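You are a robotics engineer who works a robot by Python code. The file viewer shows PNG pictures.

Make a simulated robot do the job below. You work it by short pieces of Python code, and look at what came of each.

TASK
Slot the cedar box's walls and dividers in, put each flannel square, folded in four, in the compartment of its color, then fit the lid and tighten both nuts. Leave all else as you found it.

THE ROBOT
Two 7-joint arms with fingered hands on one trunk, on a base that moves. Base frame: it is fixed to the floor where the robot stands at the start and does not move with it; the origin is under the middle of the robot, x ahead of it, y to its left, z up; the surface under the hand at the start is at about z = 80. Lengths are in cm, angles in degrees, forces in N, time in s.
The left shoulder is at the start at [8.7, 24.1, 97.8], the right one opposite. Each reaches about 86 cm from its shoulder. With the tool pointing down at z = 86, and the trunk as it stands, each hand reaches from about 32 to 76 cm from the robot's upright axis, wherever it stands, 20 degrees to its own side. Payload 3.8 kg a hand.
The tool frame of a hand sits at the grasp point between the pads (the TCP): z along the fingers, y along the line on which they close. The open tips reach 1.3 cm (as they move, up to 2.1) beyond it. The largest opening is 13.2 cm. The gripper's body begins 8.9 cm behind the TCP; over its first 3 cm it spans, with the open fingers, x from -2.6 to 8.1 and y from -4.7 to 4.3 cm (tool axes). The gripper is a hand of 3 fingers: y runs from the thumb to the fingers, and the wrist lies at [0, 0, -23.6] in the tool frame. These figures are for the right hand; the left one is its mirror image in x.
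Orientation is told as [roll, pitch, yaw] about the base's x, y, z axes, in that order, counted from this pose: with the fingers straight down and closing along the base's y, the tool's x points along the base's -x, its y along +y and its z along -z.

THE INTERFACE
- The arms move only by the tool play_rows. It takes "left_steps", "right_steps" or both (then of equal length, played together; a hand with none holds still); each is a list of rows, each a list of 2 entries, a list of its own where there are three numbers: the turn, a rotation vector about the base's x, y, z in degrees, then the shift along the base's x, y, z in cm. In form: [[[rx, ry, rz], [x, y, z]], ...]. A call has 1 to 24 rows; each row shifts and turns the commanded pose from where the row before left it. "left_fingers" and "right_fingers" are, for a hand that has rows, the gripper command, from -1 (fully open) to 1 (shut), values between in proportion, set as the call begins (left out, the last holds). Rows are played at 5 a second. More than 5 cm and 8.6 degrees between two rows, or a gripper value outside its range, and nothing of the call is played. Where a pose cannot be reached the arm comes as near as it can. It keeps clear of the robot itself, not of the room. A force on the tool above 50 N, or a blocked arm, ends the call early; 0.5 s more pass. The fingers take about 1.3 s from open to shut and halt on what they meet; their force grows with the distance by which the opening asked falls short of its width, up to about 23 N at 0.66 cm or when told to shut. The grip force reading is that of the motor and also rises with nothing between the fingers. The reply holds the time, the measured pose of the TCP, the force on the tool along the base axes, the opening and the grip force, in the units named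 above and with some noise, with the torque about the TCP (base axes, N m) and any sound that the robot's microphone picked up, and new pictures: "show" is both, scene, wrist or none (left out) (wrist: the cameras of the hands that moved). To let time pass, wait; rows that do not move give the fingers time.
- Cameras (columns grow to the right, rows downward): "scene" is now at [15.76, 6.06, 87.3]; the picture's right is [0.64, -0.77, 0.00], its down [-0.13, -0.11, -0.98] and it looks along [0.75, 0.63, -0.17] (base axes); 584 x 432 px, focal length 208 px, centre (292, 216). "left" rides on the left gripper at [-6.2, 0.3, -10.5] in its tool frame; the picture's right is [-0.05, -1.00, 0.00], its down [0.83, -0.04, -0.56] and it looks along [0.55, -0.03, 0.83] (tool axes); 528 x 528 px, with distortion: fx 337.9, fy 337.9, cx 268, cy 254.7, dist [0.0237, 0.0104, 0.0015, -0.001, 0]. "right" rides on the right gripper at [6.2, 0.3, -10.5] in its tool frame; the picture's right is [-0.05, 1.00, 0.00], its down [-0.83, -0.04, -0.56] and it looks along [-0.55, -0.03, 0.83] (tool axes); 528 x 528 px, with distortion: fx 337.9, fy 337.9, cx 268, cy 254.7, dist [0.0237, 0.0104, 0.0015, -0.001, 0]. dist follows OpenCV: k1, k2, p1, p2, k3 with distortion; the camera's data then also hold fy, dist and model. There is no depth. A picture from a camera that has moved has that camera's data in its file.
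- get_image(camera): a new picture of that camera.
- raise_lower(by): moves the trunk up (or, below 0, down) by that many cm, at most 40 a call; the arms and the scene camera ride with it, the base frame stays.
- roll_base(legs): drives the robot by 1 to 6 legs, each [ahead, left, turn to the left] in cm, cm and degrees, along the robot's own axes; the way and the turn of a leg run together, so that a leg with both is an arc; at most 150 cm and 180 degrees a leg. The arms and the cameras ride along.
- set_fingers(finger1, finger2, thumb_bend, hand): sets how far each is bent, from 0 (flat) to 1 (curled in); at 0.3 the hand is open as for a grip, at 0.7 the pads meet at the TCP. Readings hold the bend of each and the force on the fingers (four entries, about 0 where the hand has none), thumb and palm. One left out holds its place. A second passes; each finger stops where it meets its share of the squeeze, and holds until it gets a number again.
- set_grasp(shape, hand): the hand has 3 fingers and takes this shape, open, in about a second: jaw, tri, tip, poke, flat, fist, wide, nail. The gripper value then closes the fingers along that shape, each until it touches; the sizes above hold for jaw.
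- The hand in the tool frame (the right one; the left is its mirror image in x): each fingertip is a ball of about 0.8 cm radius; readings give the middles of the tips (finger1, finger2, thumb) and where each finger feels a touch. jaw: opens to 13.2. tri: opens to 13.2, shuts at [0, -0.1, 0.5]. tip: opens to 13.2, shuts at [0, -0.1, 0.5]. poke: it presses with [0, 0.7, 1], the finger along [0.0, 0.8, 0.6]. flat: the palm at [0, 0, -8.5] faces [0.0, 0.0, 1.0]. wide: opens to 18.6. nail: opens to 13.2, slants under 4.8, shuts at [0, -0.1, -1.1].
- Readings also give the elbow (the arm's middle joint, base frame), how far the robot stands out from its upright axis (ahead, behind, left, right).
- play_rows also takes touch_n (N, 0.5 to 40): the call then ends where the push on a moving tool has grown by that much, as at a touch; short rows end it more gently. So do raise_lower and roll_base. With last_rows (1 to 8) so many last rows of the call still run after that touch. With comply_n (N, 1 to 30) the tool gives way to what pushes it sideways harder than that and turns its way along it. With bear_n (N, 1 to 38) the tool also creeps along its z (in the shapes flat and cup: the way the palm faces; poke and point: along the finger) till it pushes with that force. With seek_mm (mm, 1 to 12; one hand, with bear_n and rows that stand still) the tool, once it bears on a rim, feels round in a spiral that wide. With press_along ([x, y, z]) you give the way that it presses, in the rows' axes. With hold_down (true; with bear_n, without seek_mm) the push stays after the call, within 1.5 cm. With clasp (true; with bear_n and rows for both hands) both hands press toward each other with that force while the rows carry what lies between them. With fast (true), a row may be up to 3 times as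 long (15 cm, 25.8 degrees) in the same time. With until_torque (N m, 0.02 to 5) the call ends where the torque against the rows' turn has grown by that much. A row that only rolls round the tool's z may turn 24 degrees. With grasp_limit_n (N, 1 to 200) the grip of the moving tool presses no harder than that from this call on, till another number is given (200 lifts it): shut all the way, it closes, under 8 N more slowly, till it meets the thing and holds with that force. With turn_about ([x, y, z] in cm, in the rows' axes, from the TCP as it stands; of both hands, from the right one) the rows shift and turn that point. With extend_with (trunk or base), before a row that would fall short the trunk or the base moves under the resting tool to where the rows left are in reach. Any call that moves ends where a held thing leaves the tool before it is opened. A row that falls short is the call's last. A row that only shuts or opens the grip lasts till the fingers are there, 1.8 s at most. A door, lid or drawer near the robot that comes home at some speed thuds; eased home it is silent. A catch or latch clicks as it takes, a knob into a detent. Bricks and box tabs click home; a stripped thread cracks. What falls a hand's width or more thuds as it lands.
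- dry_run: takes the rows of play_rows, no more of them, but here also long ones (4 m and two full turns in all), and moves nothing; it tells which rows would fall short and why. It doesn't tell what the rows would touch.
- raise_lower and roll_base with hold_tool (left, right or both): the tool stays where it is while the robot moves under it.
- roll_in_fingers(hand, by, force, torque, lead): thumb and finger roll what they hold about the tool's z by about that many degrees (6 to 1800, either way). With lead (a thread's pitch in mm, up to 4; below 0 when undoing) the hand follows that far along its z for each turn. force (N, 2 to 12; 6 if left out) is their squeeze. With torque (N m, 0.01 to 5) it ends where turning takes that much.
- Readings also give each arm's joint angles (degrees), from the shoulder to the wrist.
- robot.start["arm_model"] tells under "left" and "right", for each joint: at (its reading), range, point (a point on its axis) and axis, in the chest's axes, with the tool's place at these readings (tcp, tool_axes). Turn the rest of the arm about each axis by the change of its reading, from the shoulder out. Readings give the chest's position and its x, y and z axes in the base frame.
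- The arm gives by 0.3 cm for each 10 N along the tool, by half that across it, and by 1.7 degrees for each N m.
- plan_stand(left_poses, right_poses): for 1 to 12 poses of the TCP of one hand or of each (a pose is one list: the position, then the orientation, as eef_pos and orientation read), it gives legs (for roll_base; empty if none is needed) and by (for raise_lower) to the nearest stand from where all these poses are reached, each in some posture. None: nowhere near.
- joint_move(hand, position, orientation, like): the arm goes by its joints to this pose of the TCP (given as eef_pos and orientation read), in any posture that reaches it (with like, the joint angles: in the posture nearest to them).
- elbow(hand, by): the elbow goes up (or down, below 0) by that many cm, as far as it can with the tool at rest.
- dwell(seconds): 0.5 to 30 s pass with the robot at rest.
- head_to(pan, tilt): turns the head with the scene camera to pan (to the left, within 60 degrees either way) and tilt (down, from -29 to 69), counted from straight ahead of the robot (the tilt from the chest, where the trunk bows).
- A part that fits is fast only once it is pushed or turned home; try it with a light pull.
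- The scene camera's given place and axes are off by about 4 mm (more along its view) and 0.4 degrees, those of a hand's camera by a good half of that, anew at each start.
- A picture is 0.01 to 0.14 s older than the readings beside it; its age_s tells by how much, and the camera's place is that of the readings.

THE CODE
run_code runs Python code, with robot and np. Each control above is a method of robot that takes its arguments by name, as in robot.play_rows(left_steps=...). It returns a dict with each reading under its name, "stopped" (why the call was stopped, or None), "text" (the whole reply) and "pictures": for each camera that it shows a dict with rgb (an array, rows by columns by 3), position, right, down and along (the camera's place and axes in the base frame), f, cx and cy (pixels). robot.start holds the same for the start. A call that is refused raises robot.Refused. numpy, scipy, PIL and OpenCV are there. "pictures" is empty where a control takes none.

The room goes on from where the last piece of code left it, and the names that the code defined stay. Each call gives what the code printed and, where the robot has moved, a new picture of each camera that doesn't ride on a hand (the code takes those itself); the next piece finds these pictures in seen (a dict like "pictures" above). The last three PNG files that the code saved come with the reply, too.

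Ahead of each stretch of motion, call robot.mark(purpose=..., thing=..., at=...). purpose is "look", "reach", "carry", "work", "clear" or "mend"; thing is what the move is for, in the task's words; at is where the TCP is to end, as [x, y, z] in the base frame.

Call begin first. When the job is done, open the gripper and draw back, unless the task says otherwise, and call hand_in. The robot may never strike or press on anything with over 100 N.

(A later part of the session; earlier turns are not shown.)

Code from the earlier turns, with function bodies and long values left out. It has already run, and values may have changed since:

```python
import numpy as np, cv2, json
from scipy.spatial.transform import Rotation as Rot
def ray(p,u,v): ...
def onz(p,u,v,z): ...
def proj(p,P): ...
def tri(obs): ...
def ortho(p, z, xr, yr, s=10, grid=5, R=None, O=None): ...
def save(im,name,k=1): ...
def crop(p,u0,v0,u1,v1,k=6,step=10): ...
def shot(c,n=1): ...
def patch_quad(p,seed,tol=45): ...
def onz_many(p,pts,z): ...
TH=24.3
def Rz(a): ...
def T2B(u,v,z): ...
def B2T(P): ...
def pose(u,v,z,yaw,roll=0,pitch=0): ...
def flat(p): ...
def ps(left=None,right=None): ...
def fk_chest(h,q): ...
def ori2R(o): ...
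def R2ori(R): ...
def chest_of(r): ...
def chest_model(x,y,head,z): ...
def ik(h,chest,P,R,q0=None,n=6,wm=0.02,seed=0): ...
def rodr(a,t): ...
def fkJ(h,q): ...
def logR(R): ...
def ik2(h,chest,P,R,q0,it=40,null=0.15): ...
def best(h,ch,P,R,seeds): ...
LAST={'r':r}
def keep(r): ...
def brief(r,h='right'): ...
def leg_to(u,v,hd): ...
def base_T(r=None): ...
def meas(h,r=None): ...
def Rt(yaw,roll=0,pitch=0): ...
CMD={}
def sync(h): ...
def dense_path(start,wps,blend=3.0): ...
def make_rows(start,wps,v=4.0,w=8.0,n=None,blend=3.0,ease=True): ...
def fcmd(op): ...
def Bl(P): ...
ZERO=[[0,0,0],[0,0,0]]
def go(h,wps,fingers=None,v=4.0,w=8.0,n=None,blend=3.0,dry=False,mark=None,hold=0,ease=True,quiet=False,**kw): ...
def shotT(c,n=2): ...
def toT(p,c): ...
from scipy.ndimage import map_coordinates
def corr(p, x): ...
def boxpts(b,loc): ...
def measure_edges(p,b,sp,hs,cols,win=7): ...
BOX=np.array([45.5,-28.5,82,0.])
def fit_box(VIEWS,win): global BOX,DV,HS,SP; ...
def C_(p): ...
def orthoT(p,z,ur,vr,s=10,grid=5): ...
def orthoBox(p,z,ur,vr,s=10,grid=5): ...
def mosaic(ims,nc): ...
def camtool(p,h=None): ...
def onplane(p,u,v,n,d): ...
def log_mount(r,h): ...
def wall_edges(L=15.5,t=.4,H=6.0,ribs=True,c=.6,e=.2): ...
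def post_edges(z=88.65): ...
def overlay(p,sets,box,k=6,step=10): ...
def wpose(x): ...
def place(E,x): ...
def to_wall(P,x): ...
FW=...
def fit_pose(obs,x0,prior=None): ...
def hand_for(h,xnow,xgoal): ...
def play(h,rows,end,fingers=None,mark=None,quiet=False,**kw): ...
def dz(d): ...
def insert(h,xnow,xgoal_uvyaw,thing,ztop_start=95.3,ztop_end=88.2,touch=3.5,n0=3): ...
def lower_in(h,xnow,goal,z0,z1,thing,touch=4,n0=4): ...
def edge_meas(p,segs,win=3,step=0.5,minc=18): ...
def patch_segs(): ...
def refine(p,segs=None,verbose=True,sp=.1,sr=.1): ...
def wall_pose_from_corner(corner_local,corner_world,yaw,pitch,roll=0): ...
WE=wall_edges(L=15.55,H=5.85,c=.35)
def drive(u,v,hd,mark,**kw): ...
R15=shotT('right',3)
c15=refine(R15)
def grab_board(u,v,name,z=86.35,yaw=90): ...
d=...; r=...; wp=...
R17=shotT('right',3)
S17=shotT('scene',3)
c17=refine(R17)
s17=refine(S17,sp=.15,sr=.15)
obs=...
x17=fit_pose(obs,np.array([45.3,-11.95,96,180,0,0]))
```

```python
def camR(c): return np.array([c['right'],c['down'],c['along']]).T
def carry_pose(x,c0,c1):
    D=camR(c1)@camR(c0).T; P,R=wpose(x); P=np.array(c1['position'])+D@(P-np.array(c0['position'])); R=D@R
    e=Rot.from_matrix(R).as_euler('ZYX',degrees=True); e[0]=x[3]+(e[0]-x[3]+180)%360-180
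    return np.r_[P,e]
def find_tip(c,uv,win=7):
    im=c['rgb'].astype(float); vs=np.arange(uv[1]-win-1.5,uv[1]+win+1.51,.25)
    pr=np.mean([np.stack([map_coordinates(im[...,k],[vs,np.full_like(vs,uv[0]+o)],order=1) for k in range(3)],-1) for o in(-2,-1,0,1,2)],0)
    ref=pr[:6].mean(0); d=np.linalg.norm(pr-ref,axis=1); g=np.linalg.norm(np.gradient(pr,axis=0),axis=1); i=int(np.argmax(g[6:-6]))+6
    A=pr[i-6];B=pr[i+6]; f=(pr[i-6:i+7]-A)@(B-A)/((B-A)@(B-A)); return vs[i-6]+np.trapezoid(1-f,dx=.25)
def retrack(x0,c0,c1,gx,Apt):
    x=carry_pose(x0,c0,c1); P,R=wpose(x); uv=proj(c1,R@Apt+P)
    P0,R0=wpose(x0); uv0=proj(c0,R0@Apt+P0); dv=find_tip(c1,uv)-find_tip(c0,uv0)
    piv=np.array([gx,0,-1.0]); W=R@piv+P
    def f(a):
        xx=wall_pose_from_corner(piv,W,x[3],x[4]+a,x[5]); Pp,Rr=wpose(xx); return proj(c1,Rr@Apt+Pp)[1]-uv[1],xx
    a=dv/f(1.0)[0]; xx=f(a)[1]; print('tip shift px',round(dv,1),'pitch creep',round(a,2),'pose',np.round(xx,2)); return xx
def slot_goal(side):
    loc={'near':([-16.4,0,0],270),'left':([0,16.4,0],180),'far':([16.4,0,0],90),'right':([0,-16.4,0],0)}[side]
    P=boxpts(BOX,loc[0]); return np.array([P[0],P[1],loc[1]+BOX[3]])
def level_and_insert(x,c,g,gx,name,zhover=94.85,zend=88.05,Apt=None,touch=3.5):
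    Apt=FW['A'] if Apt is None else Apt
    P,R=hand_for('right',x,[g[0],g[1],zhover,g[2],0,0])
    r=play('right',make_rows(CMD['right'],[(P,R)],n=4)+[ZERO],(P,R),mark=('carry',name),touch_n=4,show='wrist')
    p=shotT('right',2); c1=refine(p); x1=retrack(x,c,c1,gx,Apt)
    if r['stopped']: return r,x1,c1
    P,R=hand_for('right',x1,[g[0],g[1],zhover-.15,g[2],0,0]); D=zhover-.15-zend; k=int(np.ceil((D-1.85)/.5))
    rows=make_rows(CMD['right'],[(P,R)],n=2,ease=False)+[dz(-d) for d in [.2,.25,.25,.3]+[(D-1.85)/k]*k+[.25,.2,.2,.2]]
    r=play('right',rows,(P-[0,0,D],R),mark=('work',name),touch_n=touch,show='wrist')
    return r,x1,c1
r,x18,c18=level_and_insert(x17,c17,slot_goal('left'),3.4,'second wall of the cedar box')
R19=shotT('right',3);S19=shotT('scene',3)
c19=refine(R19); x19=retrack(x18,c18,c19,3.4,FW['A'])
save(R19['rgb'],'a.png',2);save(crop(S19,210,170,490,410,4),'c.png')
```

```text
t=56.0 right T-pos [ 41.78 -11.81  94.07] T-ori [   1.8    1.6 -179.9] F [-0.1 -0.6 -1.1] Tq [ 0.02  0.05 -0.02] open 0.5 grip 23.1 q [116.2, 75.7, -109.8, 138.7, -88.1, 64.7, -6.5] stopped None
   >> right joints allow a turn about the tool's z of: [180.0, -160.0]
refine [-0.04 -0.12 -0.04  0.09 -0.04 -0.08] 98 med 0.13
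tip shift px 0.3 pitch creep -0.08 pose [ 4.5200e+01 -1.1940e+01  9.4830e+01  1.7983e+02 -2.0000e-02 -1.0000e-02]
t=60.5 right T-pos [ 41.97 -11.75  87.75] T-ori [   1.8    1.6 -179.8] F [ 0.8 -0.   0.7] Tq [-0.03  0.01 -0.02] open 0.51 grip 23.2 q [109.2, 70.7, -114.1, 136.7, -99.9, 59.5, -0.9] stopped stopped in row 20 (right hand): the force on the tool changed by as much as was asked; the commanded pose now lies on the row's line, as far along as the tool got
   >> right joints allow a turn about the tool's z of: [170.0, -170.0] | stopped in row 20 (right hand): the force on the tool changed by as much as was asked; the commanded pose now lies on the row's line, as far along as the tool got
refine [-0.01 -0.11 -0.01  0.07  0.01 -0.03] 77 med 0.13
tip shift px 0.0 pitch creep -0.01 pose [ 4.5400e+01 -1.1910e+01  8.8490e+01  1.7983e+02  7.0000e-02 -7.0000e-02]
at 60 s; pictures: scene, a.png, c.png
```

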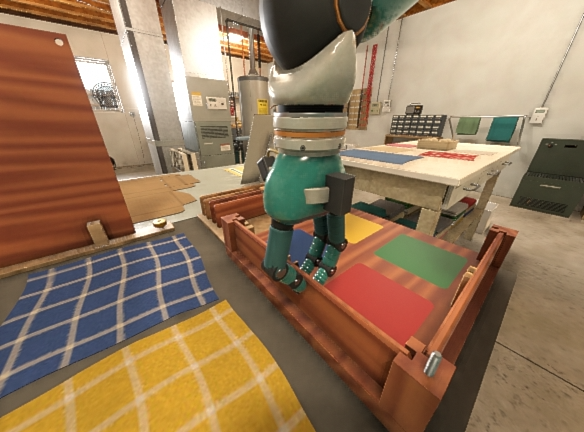

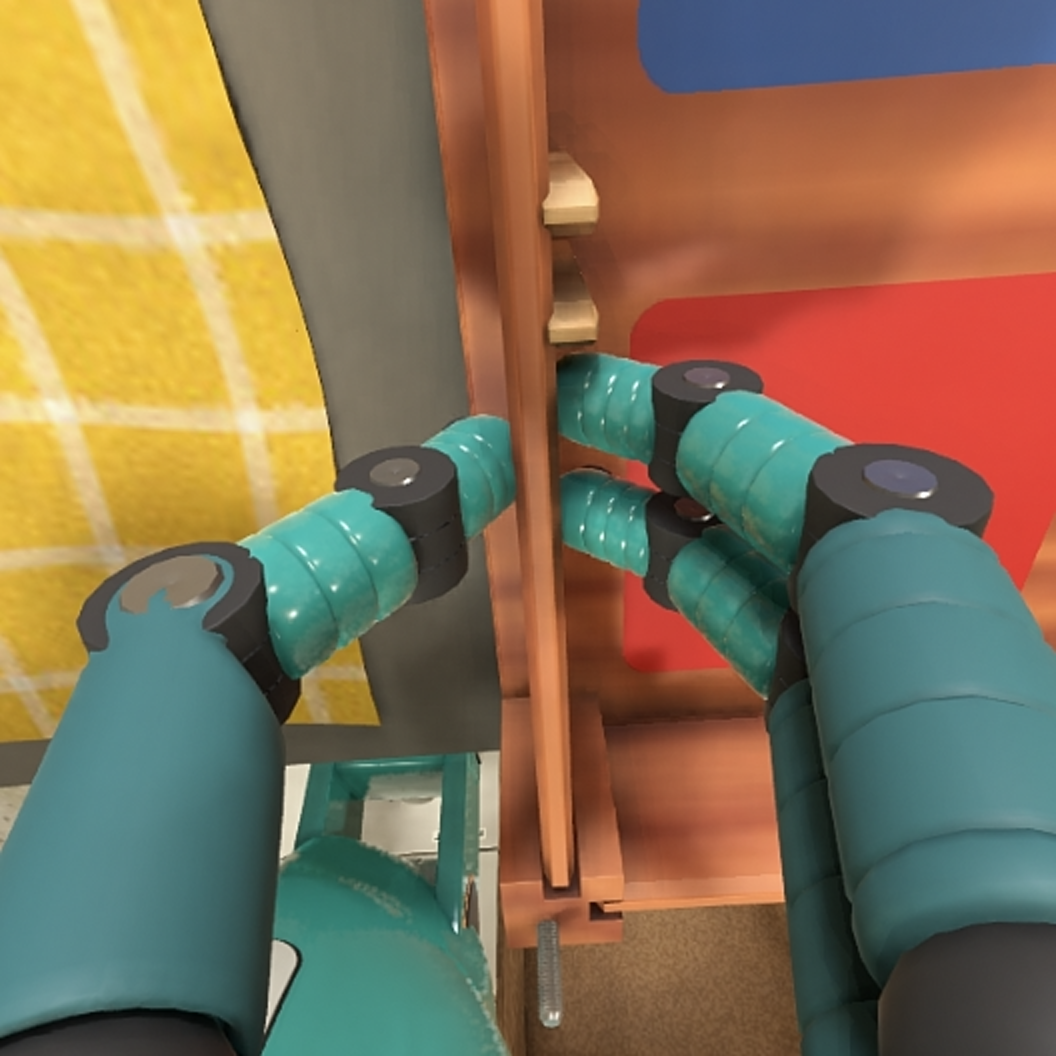

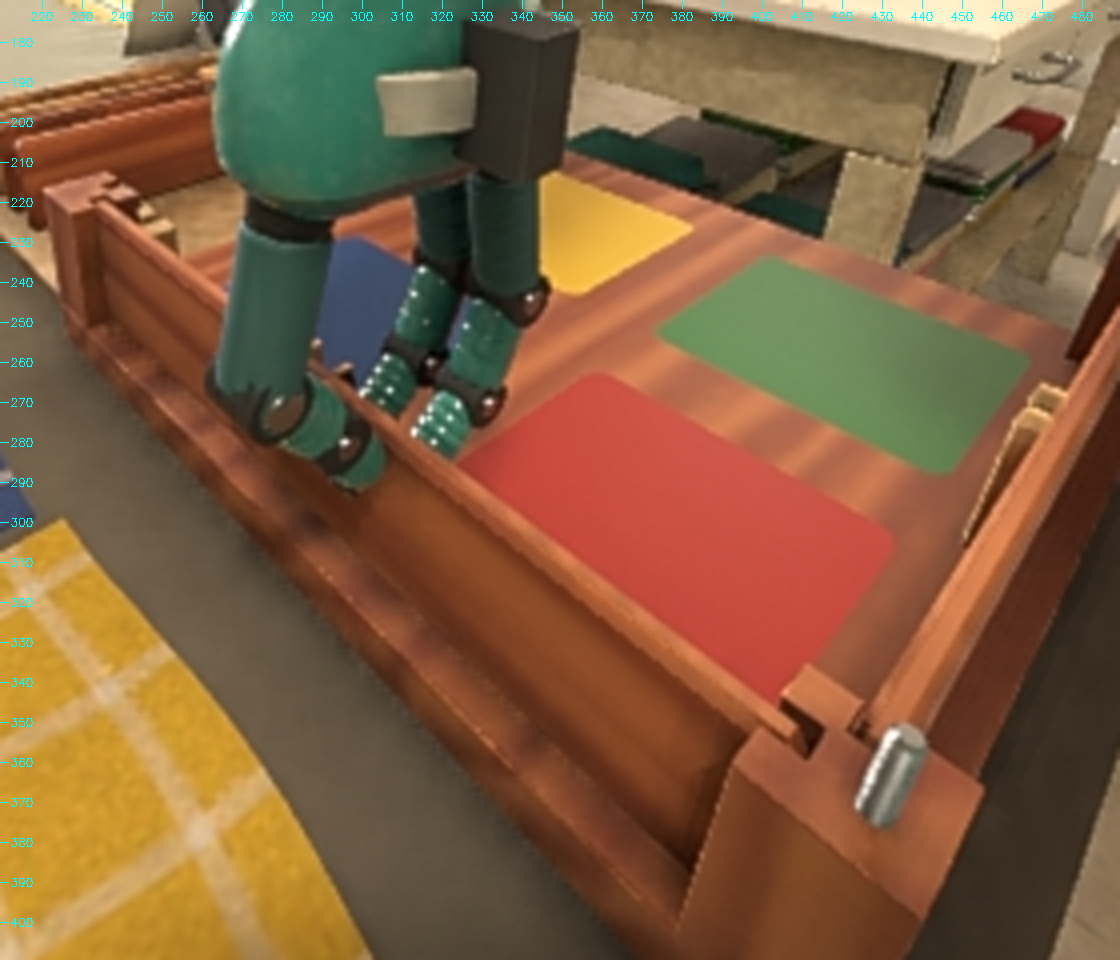

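```python
np.set_printoptions(suppress=True,linewidth=160)
def release_to(wp,name,name2,op2=1.25):
    P0,R0_=CMD['right']
    play('right',[ZERO,ZERO,dz(1.0),dz(2.0)],(P0+[0,0,3],R0_),fingers=fcmd(2.2),mark=('clear',name))
    d=go('right',wp,dry=True,w=8.5,v=4.8)
    if 'every row is in reach' in d['text']:
        r=go('right',wp,w=8.5,v=4.8,fingers=fcmd(op2),mark=('reach',name2),show='wrist');log_mount(r,'right')
        return True
ok=release_to([((48,-15,95),Rt(165)),((71,-24.5,94),Rt(100)),((73.72,-25,90.5),Rt(90))],'second wall of the cedar box','third wall of the cedar box')
R20=shotT('right',3);c20=C_(R20)
save(R20['rgb'],'a.png',2)
save(orthoT(c20,87.0,(69,85),(-31,-11),45,1),'b.png')
```

```text
t=62.6 right T-pos [ 41.74 -11.79  90.73] T-ori [   1.8    1.6 -179.9] F [-0.1  0.3 -1. ] Tq [0.   0.01 0.02] open 2.28 grip 0.2 q [112.7, 73.7, -111.9, 138.5, -94.5, 62.1, -3.4] stopped None
   >> right joints allow a turn about the tool's z of: [170.0, -170.0]
12 rows
every row is in reach
right fingertips at the last pose, as now bent (base frame): [[76.1, 5.6, 90.0], [75.1, 7.8, 90.0], [79.2, 8.3, 90.1]]
t=65.5 right T-pos [ 73.49 -24.99  90.53] T-ori [ 0.2  0.1 90.3] F [-0.   0.7 -0.4] Tq [-0.03  0.03  0.03] open 1.3 grip 0.0 q [98.6, 47.6, -108.0, 39.0, -58.9, 75.0, 8.0] stopped None
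   >> right joints allow a turn about the tool's z of: [170.0, -180.0]
at 65 s; pictures: scene, a.png, b.png
```

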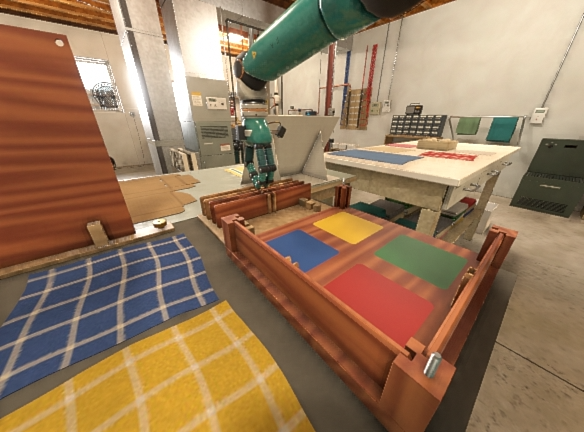

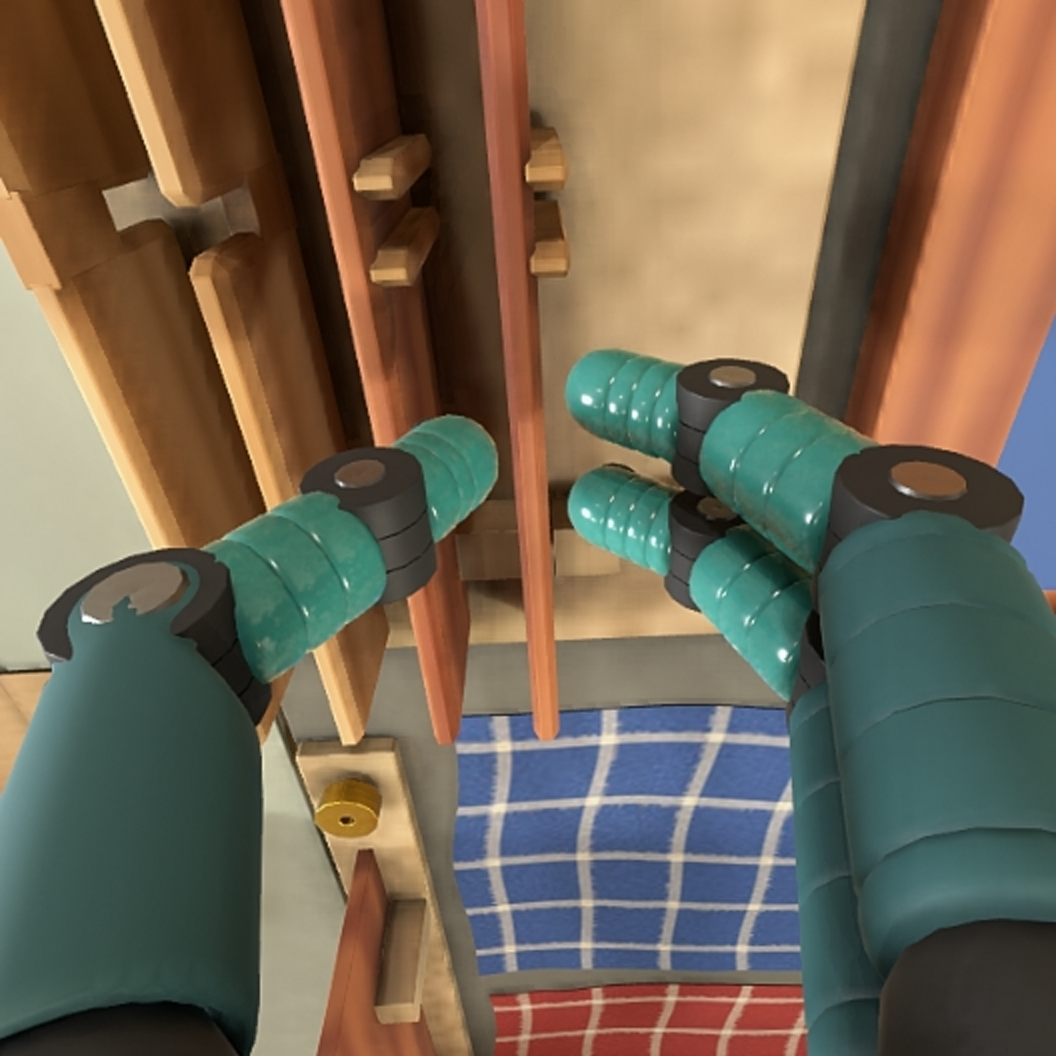

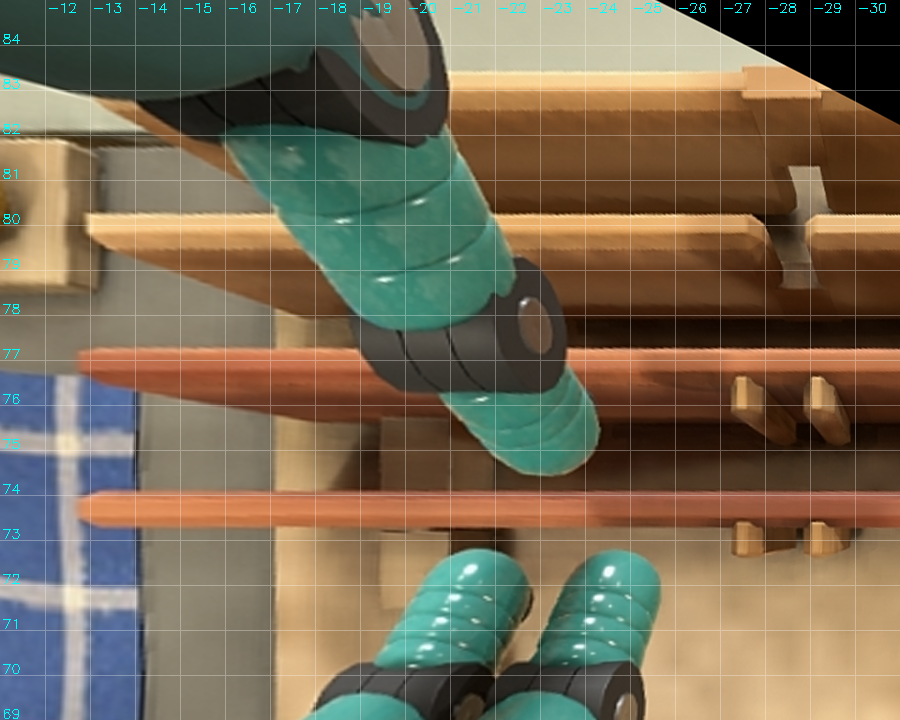

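```python
CMD['right']=(np.array([73.49,-25,90.5]),CMD['right'][1])
go('right',[((73.68,-25,89),Rt(90)),((73.68,-25,86.65),Rt(90))],v=1.2,blend=.5,mark=('reach','third wall of the cedar box'),touch_n=4)
r=LAST['r']
if not r['stopped']:
    r=go('right',[((73.7,-25,86.35),Rt(90))],fingers=1,n=2,hold=2,mark=('reach','third wall of the cedar box'),show='wrist');log_mount(r,'right')
R21=shotT('right',2)
if not r['stopped'] and 0.35<r['right_opening']<1.0:
    wp=[((73.7,-25,90),Rt(90)),((72.5,-25,97.5),Rt(90)),((61,-35,99.5),Rt(45)),((50.5,-43.5,99),Rt(4)),((48.6,-44.75,95.8),Rt(0))]
    d=go('right',wp,dry=True,w=8.4,blend=2)
    if 'every row is in reach' in d['text']:
        r=go('right',wp,w=8.4,blend=2,mark=('carry','third wall of the cedar box'),show='wrist');log_mount(r,'right')
R22=shotT('right',3);S22=shotT('scene',3)
c22=refine(R22);s22=refine(S22,sp=.15,sr=.15)
save(R22['rgb'],'a.png',2)
save(mosaic([overlay(c22,[],(230,50,320,180),6),overlay(c22,[(post_edges(),(255,255,0))],(230,320,320,460),6)],2),'b.png')
save(overlay(s22,[(post_edges(),(255,255,0))],(330,130,540,260),6),'c.png')
```

```text
t=67.4 right T-pos [ 73.79 -25.    86.81] T-ori [ 0.1  0.2 90.3] F [-0.  -0.3  0.6] Tq [-0.    0.01 -0.04] open 1.3 grip 0.0 q [94.4, 44.1, -107.3, 33.8, -58.8, 72.8, 5.9] stopped None
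   >> right joints allow a turn about the tool's z of: [170.0, -180.0]
t=68.6 right T-pos [ 73.83 -24.83  86.13] T-ori [ 0.1  0.2 90.3] F [-0.4 -0.1 -0.1] Tq [ 0.02  0.04 -0.04] open 0.57 grip 22.5 q [94.0, 43.8, -107.2, 33.5, -58.8, 72.6, 5.8] stopped None
   >> right joints allow a turn about the tool's z of: [170.0, -180.0]
16 rows
every row is in reach
right fingertips at the last pose, as now bent (base frame): [[61.3, -20.4, 95.3], [63.5, -19.4, 95.3], [63.2, -21.6, 95.5]]
t=72.4 right T-pos [ 48.72 -44.76  95.78] T-ori [0.2 0.  0.2] F [0.3 0.2 0. ] Tq [ 0.03 -0.03  0.  ] open 0.58 grip 22.9 q [121.0, 107.0, -126.1, 97.0, -74.3, 71.9, 97.4] stopped None
   >> right joints allow a turn about the tool's z of: [70.0, -270.0]
refine [-0.06 -0.06  0.06 -0.07  0.02 -0.03] 106 med 0.1
refine [ 0.    0.03 -0.04 -0.03  0.02  0.14] 352 med 0.16
at 72 s; pictures: scene, a.png, b.png, c.png
```

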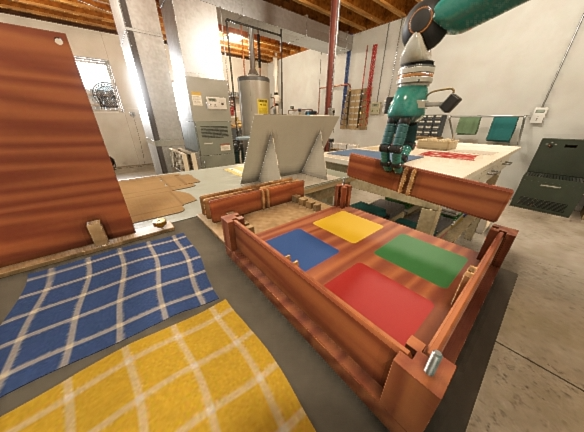

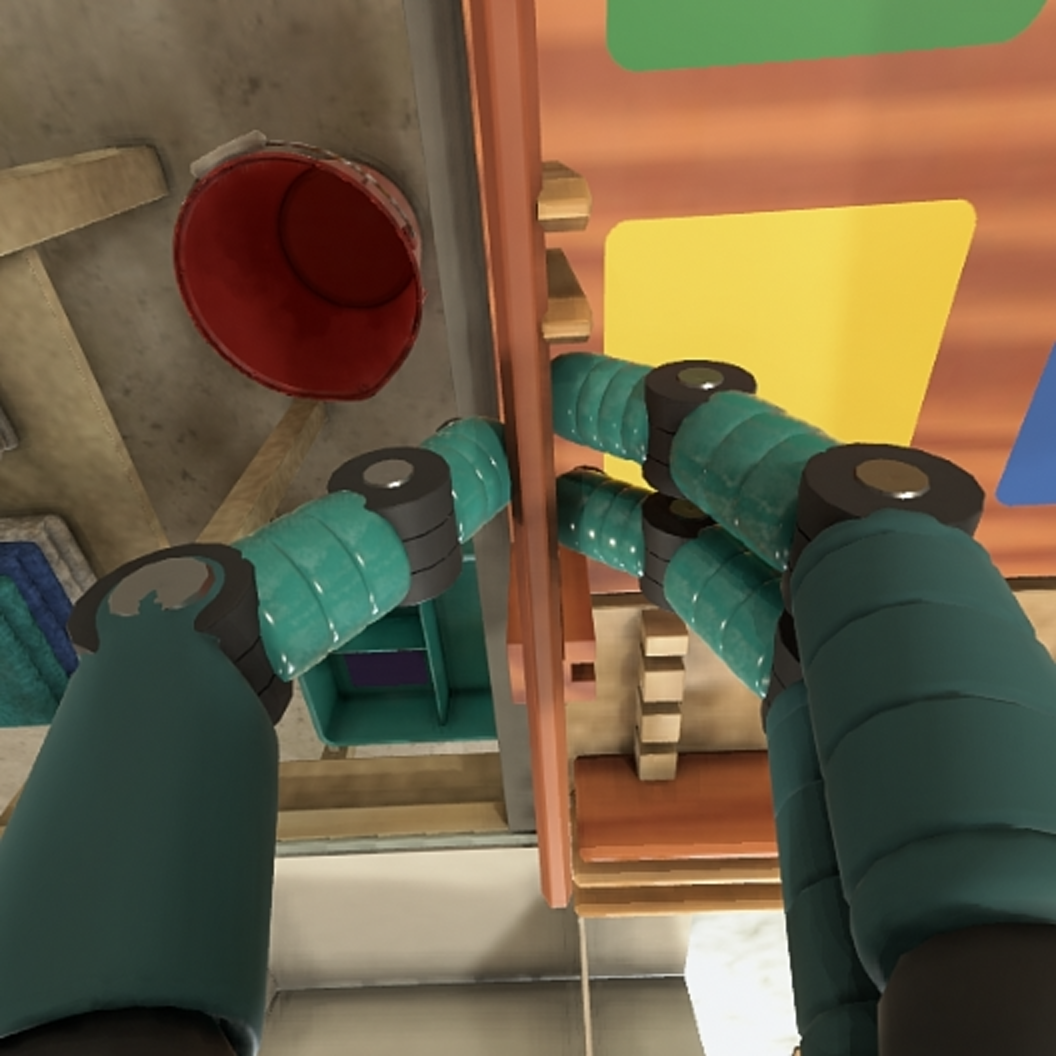

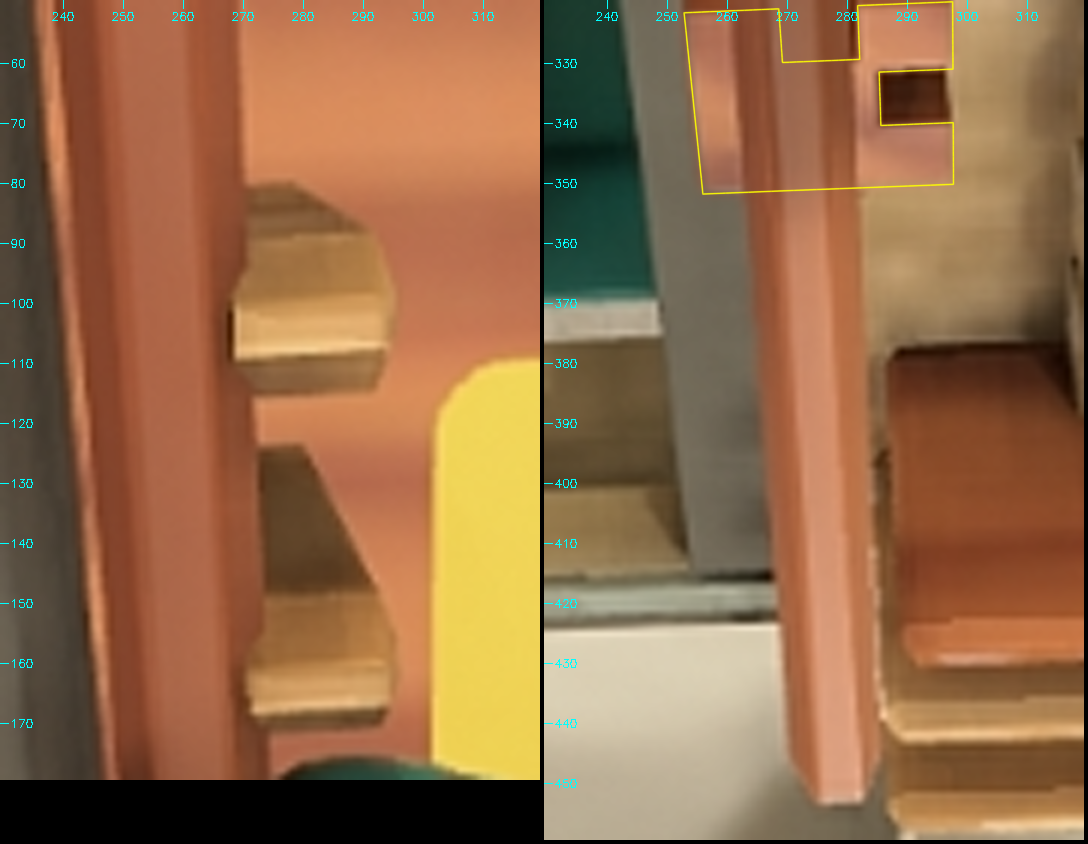

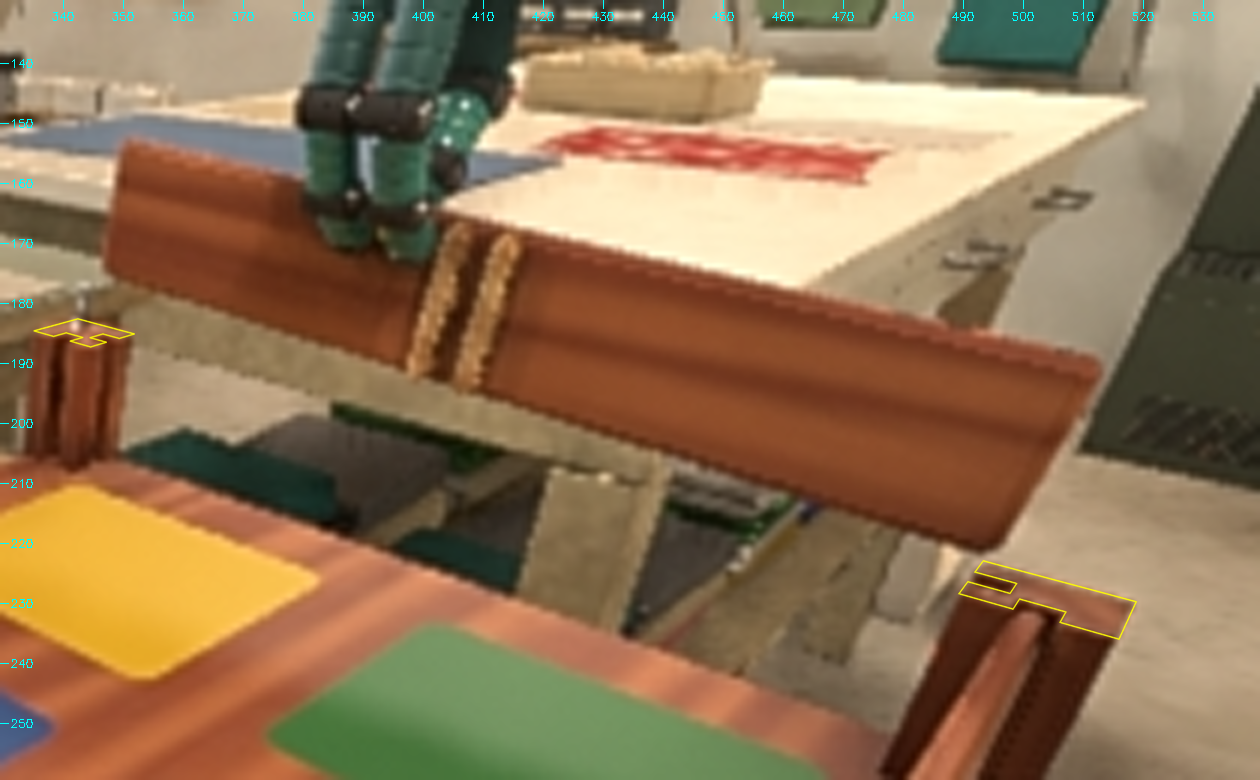

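```python
obs=[(c22,FW['A'],(278.8,453.3),.5),(c22,FW['B'],(280.8,104.5),.5),(c22,FW['C'],(282.6,164.2),.5),(c22,FW['D'],(280,123.8),.7),(c22,FW['D1'],(278.5,80),.7),
(s22,(15.4,0,0),(350.3,152.5),1.),(s22,(-15.4,0,0),(512.5,189),1.),(s22,(-15.45,.2,-5.85),(494,221.3),1.),(s22,(15.45,.2,-5.85),(347.3,175),1.)]
x22=fit_pose(obs,np.array([45.3,-44.75,96,0,0,0]))
err=max(np.abs(proj(p,place(np.array(X,float),x22))-uv).max() for p,X,uv,s in obs); print(err)
if err<2:
    r,x23,c23=level_and_insert(x22,c22,slot_goal('right'),3.4,'third wall of the cedar box')
    R24=shotT('right',3);S24=shotT('scene',3)
    c24=refine(R24); x24=retrack(x23,c23,c24,3.4,FW['A'])
    save(R24['rgb'],'a.png',2);save(crop(S24,310,130,540,300,5),'c.png')
```

```text
pose [ 45.31 -44.82  96.29  -0.03  -3.79  -2.57] sd [0.01 0.01 0.04 0.1  0.13 0.23] res [ 0.  -0.2  0.3 -0.8 -0.3  0.6 -0.1 -0.5  0.1  1.6  0.3  0.3  1.2  0.1  1.3  0.5 -0.6  0.1]
1.305932461399891
t=73.6 right T-pos [ 48.73 -44.69  94.07] T-ori [2.6 3.4 0.3] F [ 0.9 -0.1 -1. ] Tq [-0.   -0.01 -0.01] open 0.58 grip 23.1 q [117.6, 103.0, -127.2, 92.4, -68.6, 71.2, 93.6] stopped None
   >> right joints allow a turn about the tool's z of: [80.0, -260.0]
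refine [-0.01 -0.08  0.13 -0.09  0.04 -0.11] 108 med 0.15
tip shift px 4.9 pitch creep -1.21 pose [ 45.33 -44.76  94.75  -0.02  -1.44  -0.06]
t=77.2 right T-pos [ 48.66 -44.74  89.23] T-ori [2.7 5.4 0.3] F [ 0.1  0.3 -1.9] Tq [-0.03  0.    0.  ] open 0.57 grip 23.0 q [107.2, 98.5, -124.8, 90.0, -66.3, 64.7, 92.2] stopped stopped in row 16 (right hand): the force on the tool changed by as much as was asked; the commanded pose now lies on the row's line, as far along as the tool got
   >> right joints allow a turn about the tool's z of: [80.0, -260.0] | stopped in row 16 (right hand): the force on the tool changed by as much as was asked; the commanded pose now lies on the row's line, as far along as the tool got
refine [ 0.02 -0.05  0.1  -0.02 -0.01 -0.02] 90 med 0.13
tip shift px -5.7 pitch creep 1.38 pose [ 45.29 -44.8   90.06  -0.09   1.67  -0.03]
at 77 s; pictures: scene, a.png, c.png
```

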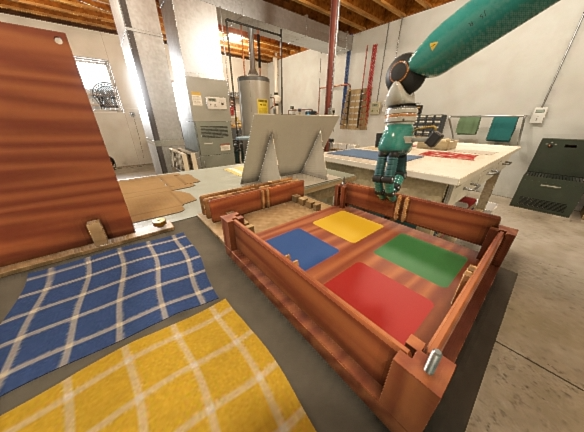

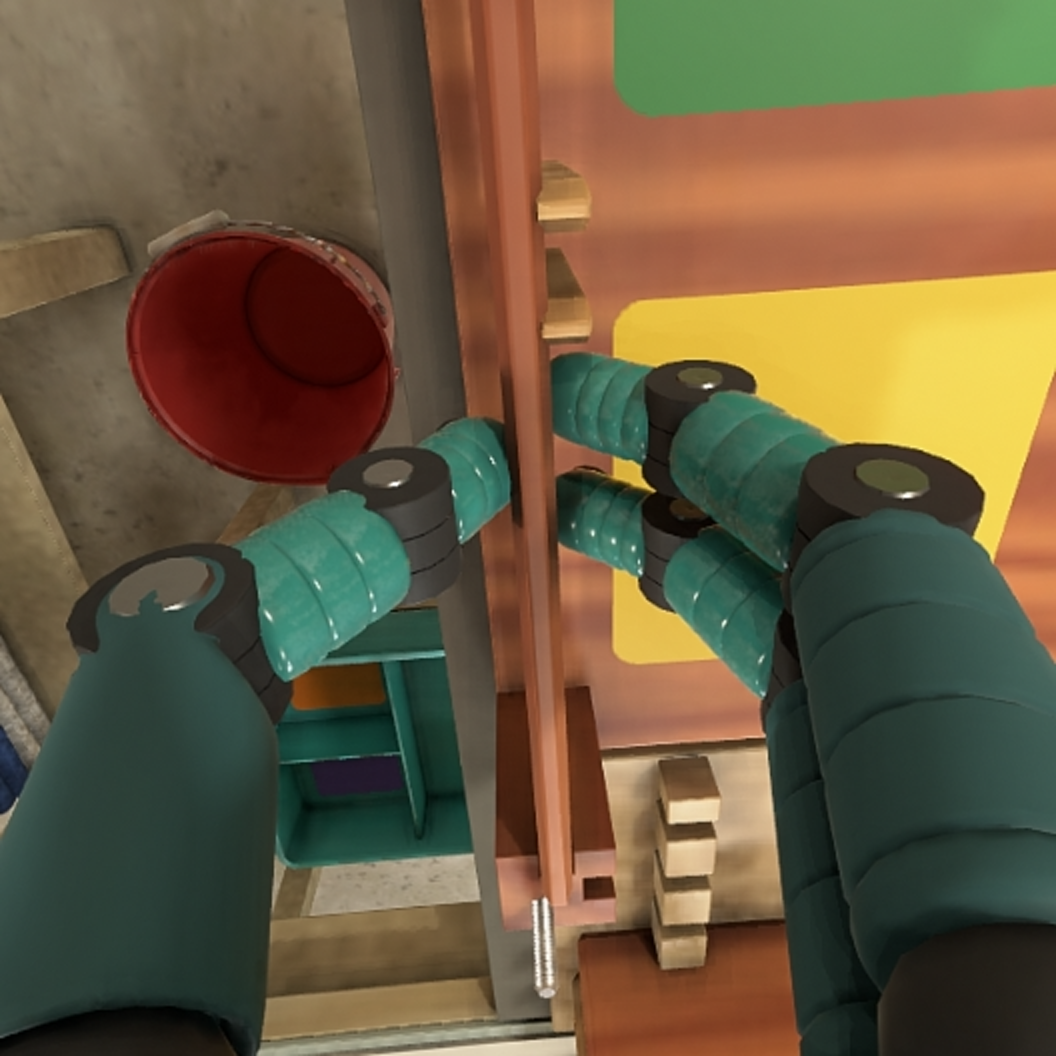

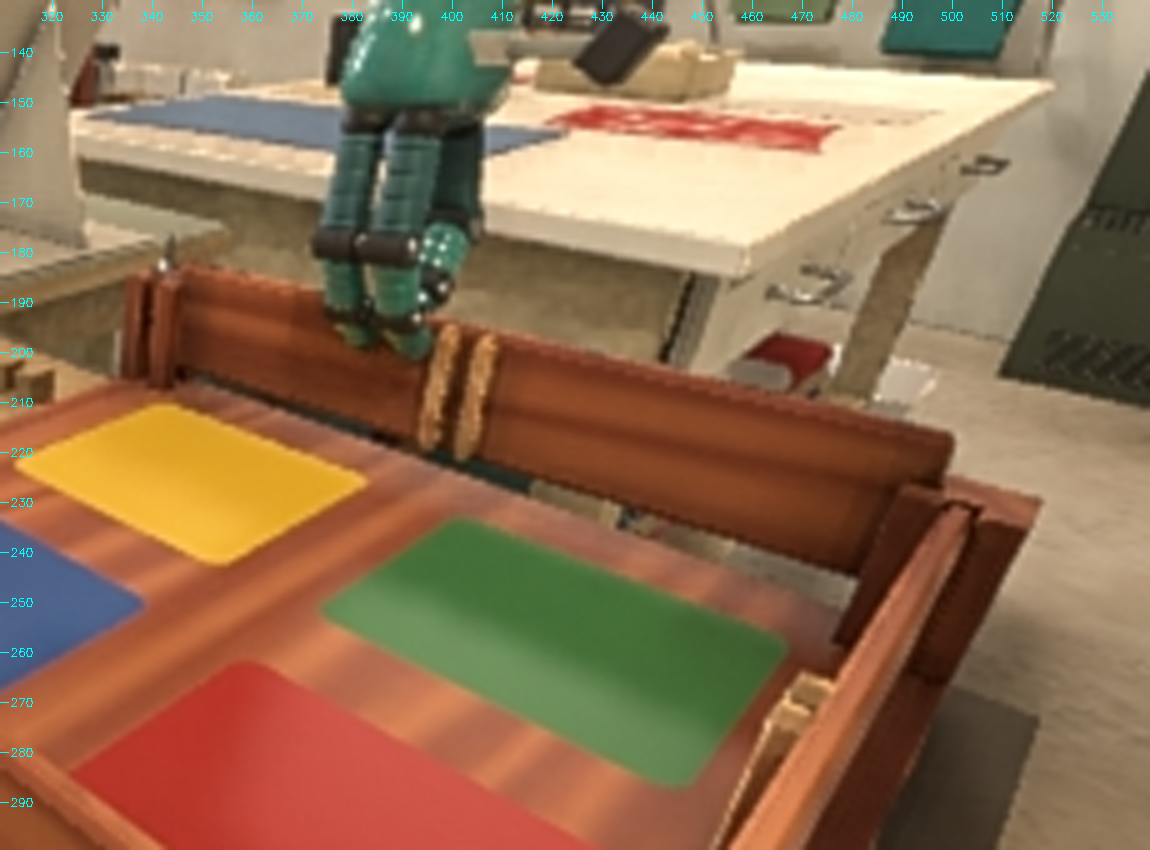

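```python
g=slot_goal('right')
r=lower_in('right',x24,(g[0]+.07,g[1],g[2]),89.7,88.05,'third wall of the cedar box',touch=4,n0=3)
R25=shotT('right',3);S25=shotT('scene',3)
c25=refine(R25); x25=retrack(x24,c24,c25,3.4,FW['A'])
save(R25['rgb'],'a.png',2);save(crop(S25,310,130,540,300,5),'c.png')
```

```text
t=79.7 right T-pos [ 48.8  -44.57  87.66] T-ori [2.7 3.8 0.4] F [-1.   0.4  1. ] Tq [-0.05 -0.01  0.03] open 0.57 grip 23.6 q [105.0, 98.3, -124.8, 90.8, -66.5, 60.8, 92.3] stopped stopped in row 9 (right hand): the force on the tool changed by as much as was asked; the commanded pose now lies on the row's line, as far along as the tool got
   >> right joints allow a turn about the tool's z of: [80.0, -260.0] | stopped in row 9 (right hand): the force on the tool changed by as much as was asked; the commanded pose now lies on the row's line, as far along as the tool got
refine [ 0.04 -0.02 -0.02  0.1  -0.07 -0.08] 63 med 0.14
tip shift px 0.2 pitch creep -0.04 pose [ 45.38 -44.38  88.47   0.06   0.14   0.18]
at 80 s; pictures: scene, a.png, c.png
```

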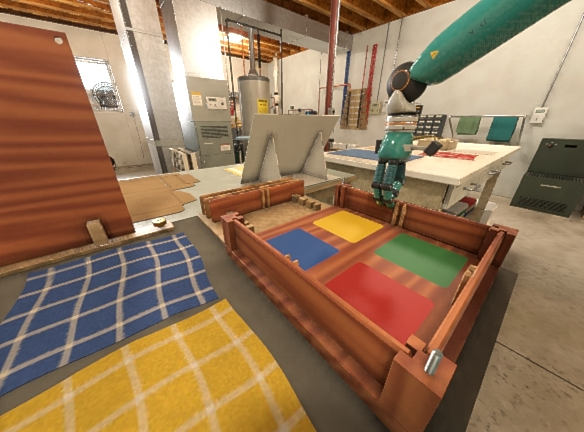

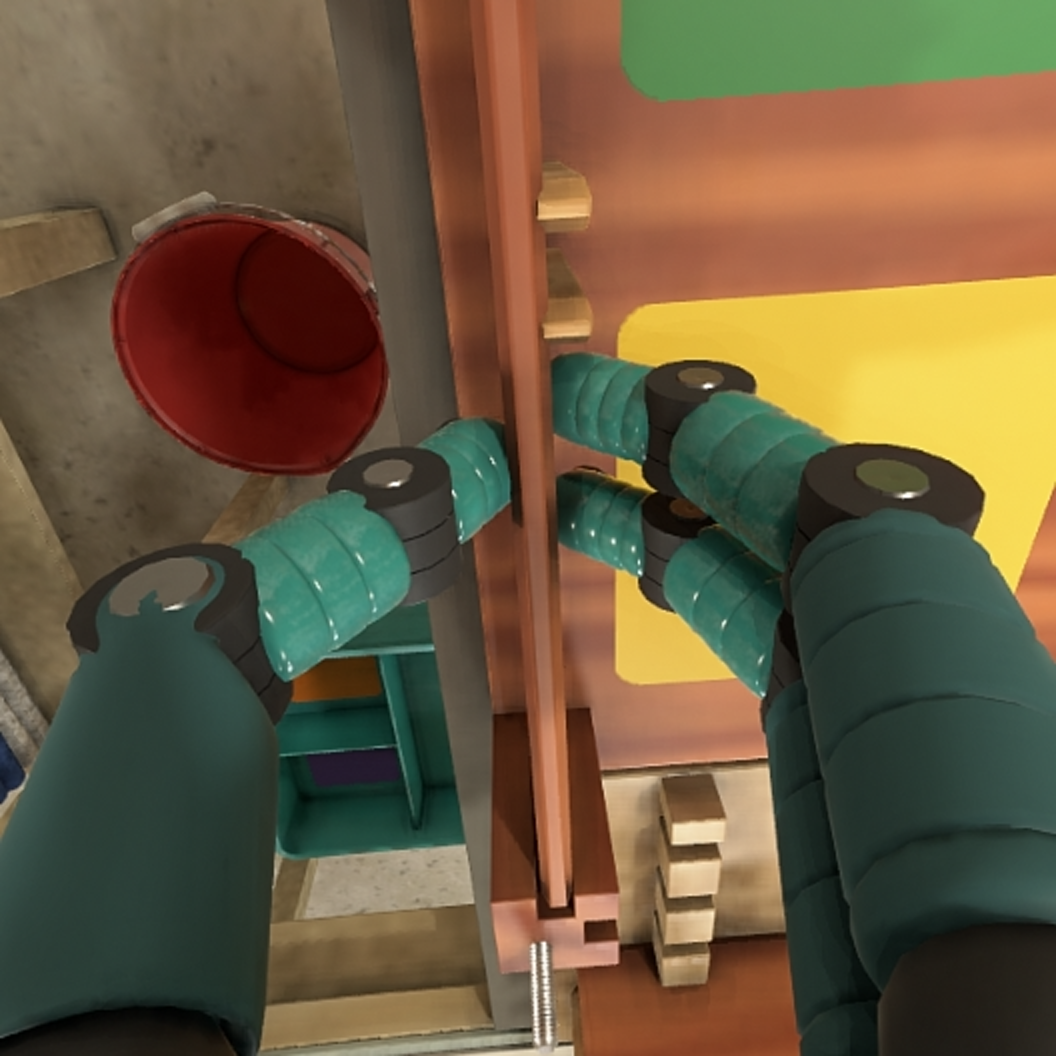

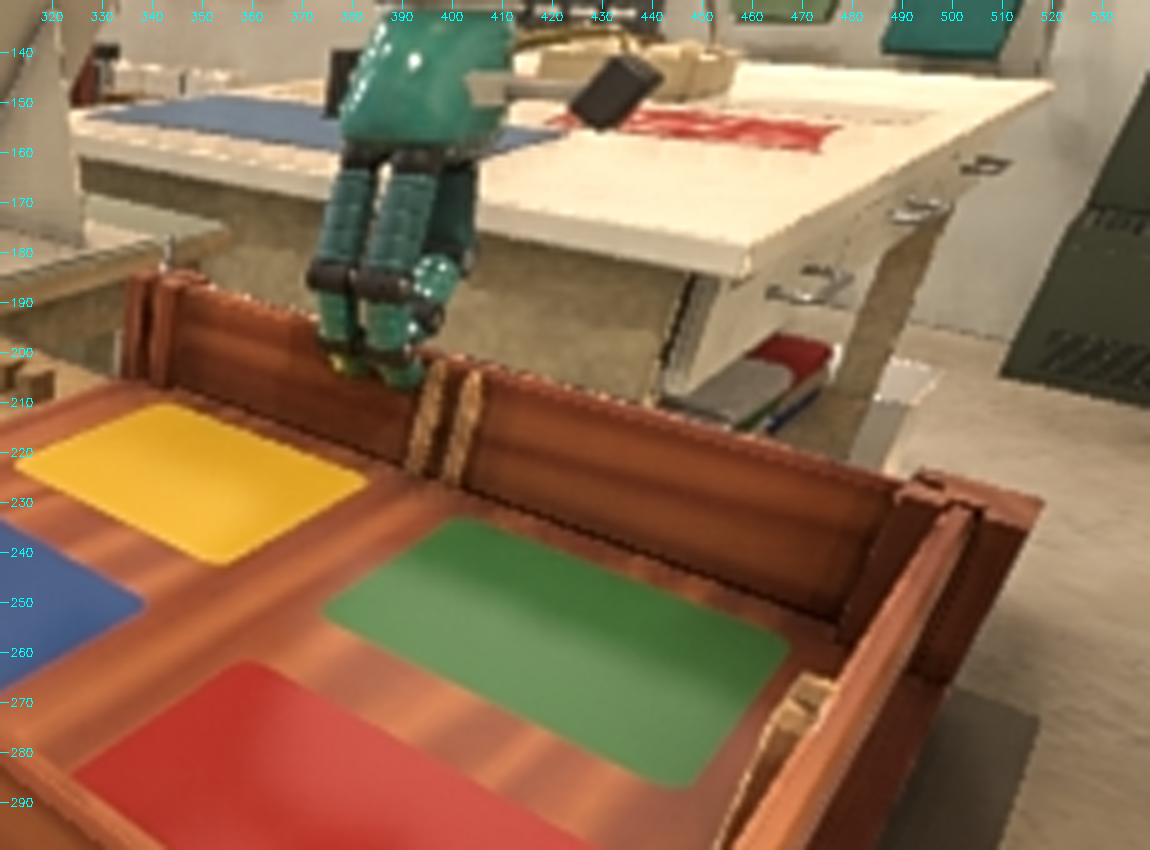

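```python
P0,R0_=CMD['right']
play('right',[ZERO,ZERO,dz(1.0),dz(2.0),dz(1.5)],(P0+[0,0,4.5],R0_),fingers=fcmd(2.2),mark=('clear','third wall of the cedar box'))
print(ps(right=[pose(83.4,-25.4,86,90),pose(83.4,-25.4,97,90),pose(45.3,-25.6,87,90),pose(45.3,-25.6,96,90),pose(48.3,-28.3,87,0),pose(61.7,-25,87,90)]))
q0=LAST['r']['right_joint angles']
for u0,v0,hd in [(9,10,35),(8,11,40),(10,8,32),(9.5,9,38),(7,12,45)]:
    B=T2B(u0,v0,0); ch=chest_model(B[0],B[1],TH+hd,117.3); print(u0,v0,hd)
    for nm,(u,v,zz,yw) in {'d2':(83.4,-25.4,86,90),'d2up':(83.4,-25.4,97,90),'c1':(45.3,-25.6,87,90),'c1up':(45.3,-25.6,96,90),'c2':(48.3,-28.3,87,0)}.items():
        o=ik2('right',ch,T2B(u,v,zz),ori2R([0,0,yw+TH]),[105,80,-120,90,-70,70,0]); print('  ',nm,round(o[1],2),np.round(o[0]),np.round(B2T(o[3][3])))
```

```text
t=81.9 right T-pos [ 48.68 -44.67  92.23] T-ori [2.7 3.8 0.4] F [0.1 0.6 0.3] Tq [-0.03  0.    0.03] open 2.29 grip 0.0 q [109.7, 102.2, -121.4, 92.1, -68.4, 69.1, 93.4] stopped None
   >> right joints allow a turn about the tool's z of: [80.0, -260.0]
legs: [[0.0, 0.0, 30.0]]
by: -10.0
9 10 35
   d2 0.0 [ 64.  82. -81.  36. -63.  73.  -1.] [ 55. -22. 117.]
   d2up 0.0 [ 77.  90. -82.  40. -69.  85.   2.] [ 54. -24. 122.]
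   c1 0.0 [ 14. 140. -78. 139. -77.  10.  35.] [ 39. -27. 140.]
   c1up 0.0 [-54.  53.  69. 139. -90. 102.  39.] [ 21. -41. 113.]
   c2 0.0 [ 12. 139. -77. 131. -47.  13.  95.] [ 40. -27. 139.]
8 11 40
   d2 0.0 [ 57.  86. -80.  32. -57.  73.  -5.] [ 55. -20. 117.]
   d2up 0.0 [ 70.  95. -81.  37. -64.  84.  -3.] [ 54. -21. 122.]
   c1 0.0 [ 17. 141. -91. 136. -50.   7.   4.] [ 40. -24. 140.]
   c1up 0.0 [-58.  46.  73. 137. -91. 103.  33.] [ 19. -39. 113.]
   c2 0.0 [ 20. 139. -92. 128. -33.  13.  76.] [ 40. -25. 139.]
10 8 32
   d2 0.0 [ 68.  81. -82.  42. -67.  73.   6.] [ 55. -25. 117.]
   d2up 0.0 [ 81.  87. -83.  46. -71.  84.   7.] [ 54. -26. 123.]
   c1 0.0 [ 41. 137. -90. 143. -96.  29.  52.] [ 34. -35. 137.]
   c1up 13.42 [  -2.  147.  -62.  138. -164.  -27.  139.] [ 40. -25. 142.]
   c2 0.0 [ 38. 136. -87. 135. -83.  28. 128.] [ 35. -35. 137.]
9.5 9 38
   d2 0.0 [ 59.  89. -80.  45. -61.  70.   3.] [ 55. -24. 118.]
   d2up 0.0 [ 73.  97. -80.  48. -67.  82.   5.] [ 54. -25. 123.]
   c1 0.0 [  5. 142. -78. 141. -73.   2.  32.] [ 42. -24. 140.]
   c1up 0.0 [-56.  48.  72. 141. -90. 103.  39.] [ 21. -42. 113.]
   c2 0.0 [ 13. 140. -83. 133. -42.   9.  89.] [ 41. -26. 140.]
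7 12 45
   d2 0.0 [ 48.  88. -80.  25. -48.  74. -12.] [ 55. -17. 116.]
   d2up 0.0 [ 61.  98. -81.  30. -57.  84.  -9.] [ 54. -18. 122.]
   c1 0.0 [  29.  142. -108.  133.  -40.    9.  -11.] [ 39. -22. 140.]
   c1up 0.0 [-61.  38.  76. 134. -91. 103.  27.] [ 18. -36. 113.]
   c2 0.0 [  27.  140. -106.  125.  -20.   14.   60.] [ 40. -22. 139.]
at 82 s; pictures: scene
```

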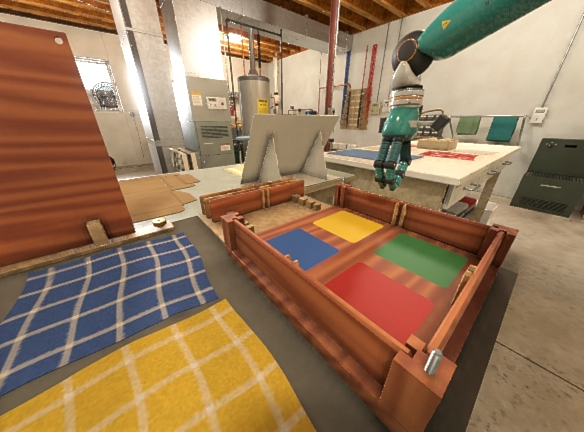

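```python
r=drive(9.4,10.3,36,('reach','fourth wall of the cedar box')); brief(r)
robot.mark(purpose="look",thing="cedar box"); r=keep(robot.head_to(pan=-60,tilt=25)); sync('right')
wp=[((75,-22,93),Rt(78)),((76.87,-25,90.5),Rt(90))]
d=go('right',wp,dry=True,w=8.5,v=4.8)
if 'every row is in reach' in d['text']:
    r=go('right',wp,w=8.5,v=4.8,fingers=fcmd(1.25),mark=('reach','fourth wall of the cedar box'),show='wrist');log_mount(r,'right')
R26=shotT('right',3);c26=C_(R26)
save(R26['rgb'],'a.png',2)
save(orthoT(c26,87.0,(72,88),(-31,-11),45,1),'b.png')
```

```text
leg [0.8, 2.23, 34.1] -> (array([ 9.52, 10.39]), 36.3, 117.05) None
t=84.3 right T-pos [ 71.5  -11.13  92.22] T-ori [ 2.7  3.8 34.5] F [0.2 0.2 0.1] Tq [-0.01 -0.    0.01] open 2.29 grip 0.1 q [109.7, 102.2, -121.4, 92.2, -68.4, 69.2, 93.5] stopped None
8 rows
every row is in reach
right fingertips at the last pose, as now bent (base frame): [[79.1, 7.0, 90.0], [78.1, 9.2, 90.0], [82.2, 9.7, 90.1]]
t=87.3 right T-pos [ 76.91 -24.82  90.45] T-ori [ 0.2  0.1 90.1] F [-0.   0.2  0. ] Tq [ 0.02 -0.02  0.01] open 1.28 grip 0.0 q [97.5, 104.6, -120.8, 71.5, -59.8, 63.8, 11.3] stopped None
   >> right joints allow a turn about the tool's z of: [160.0, -180.0]
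at 87 s; pictures: scene, a.png, b.png
```

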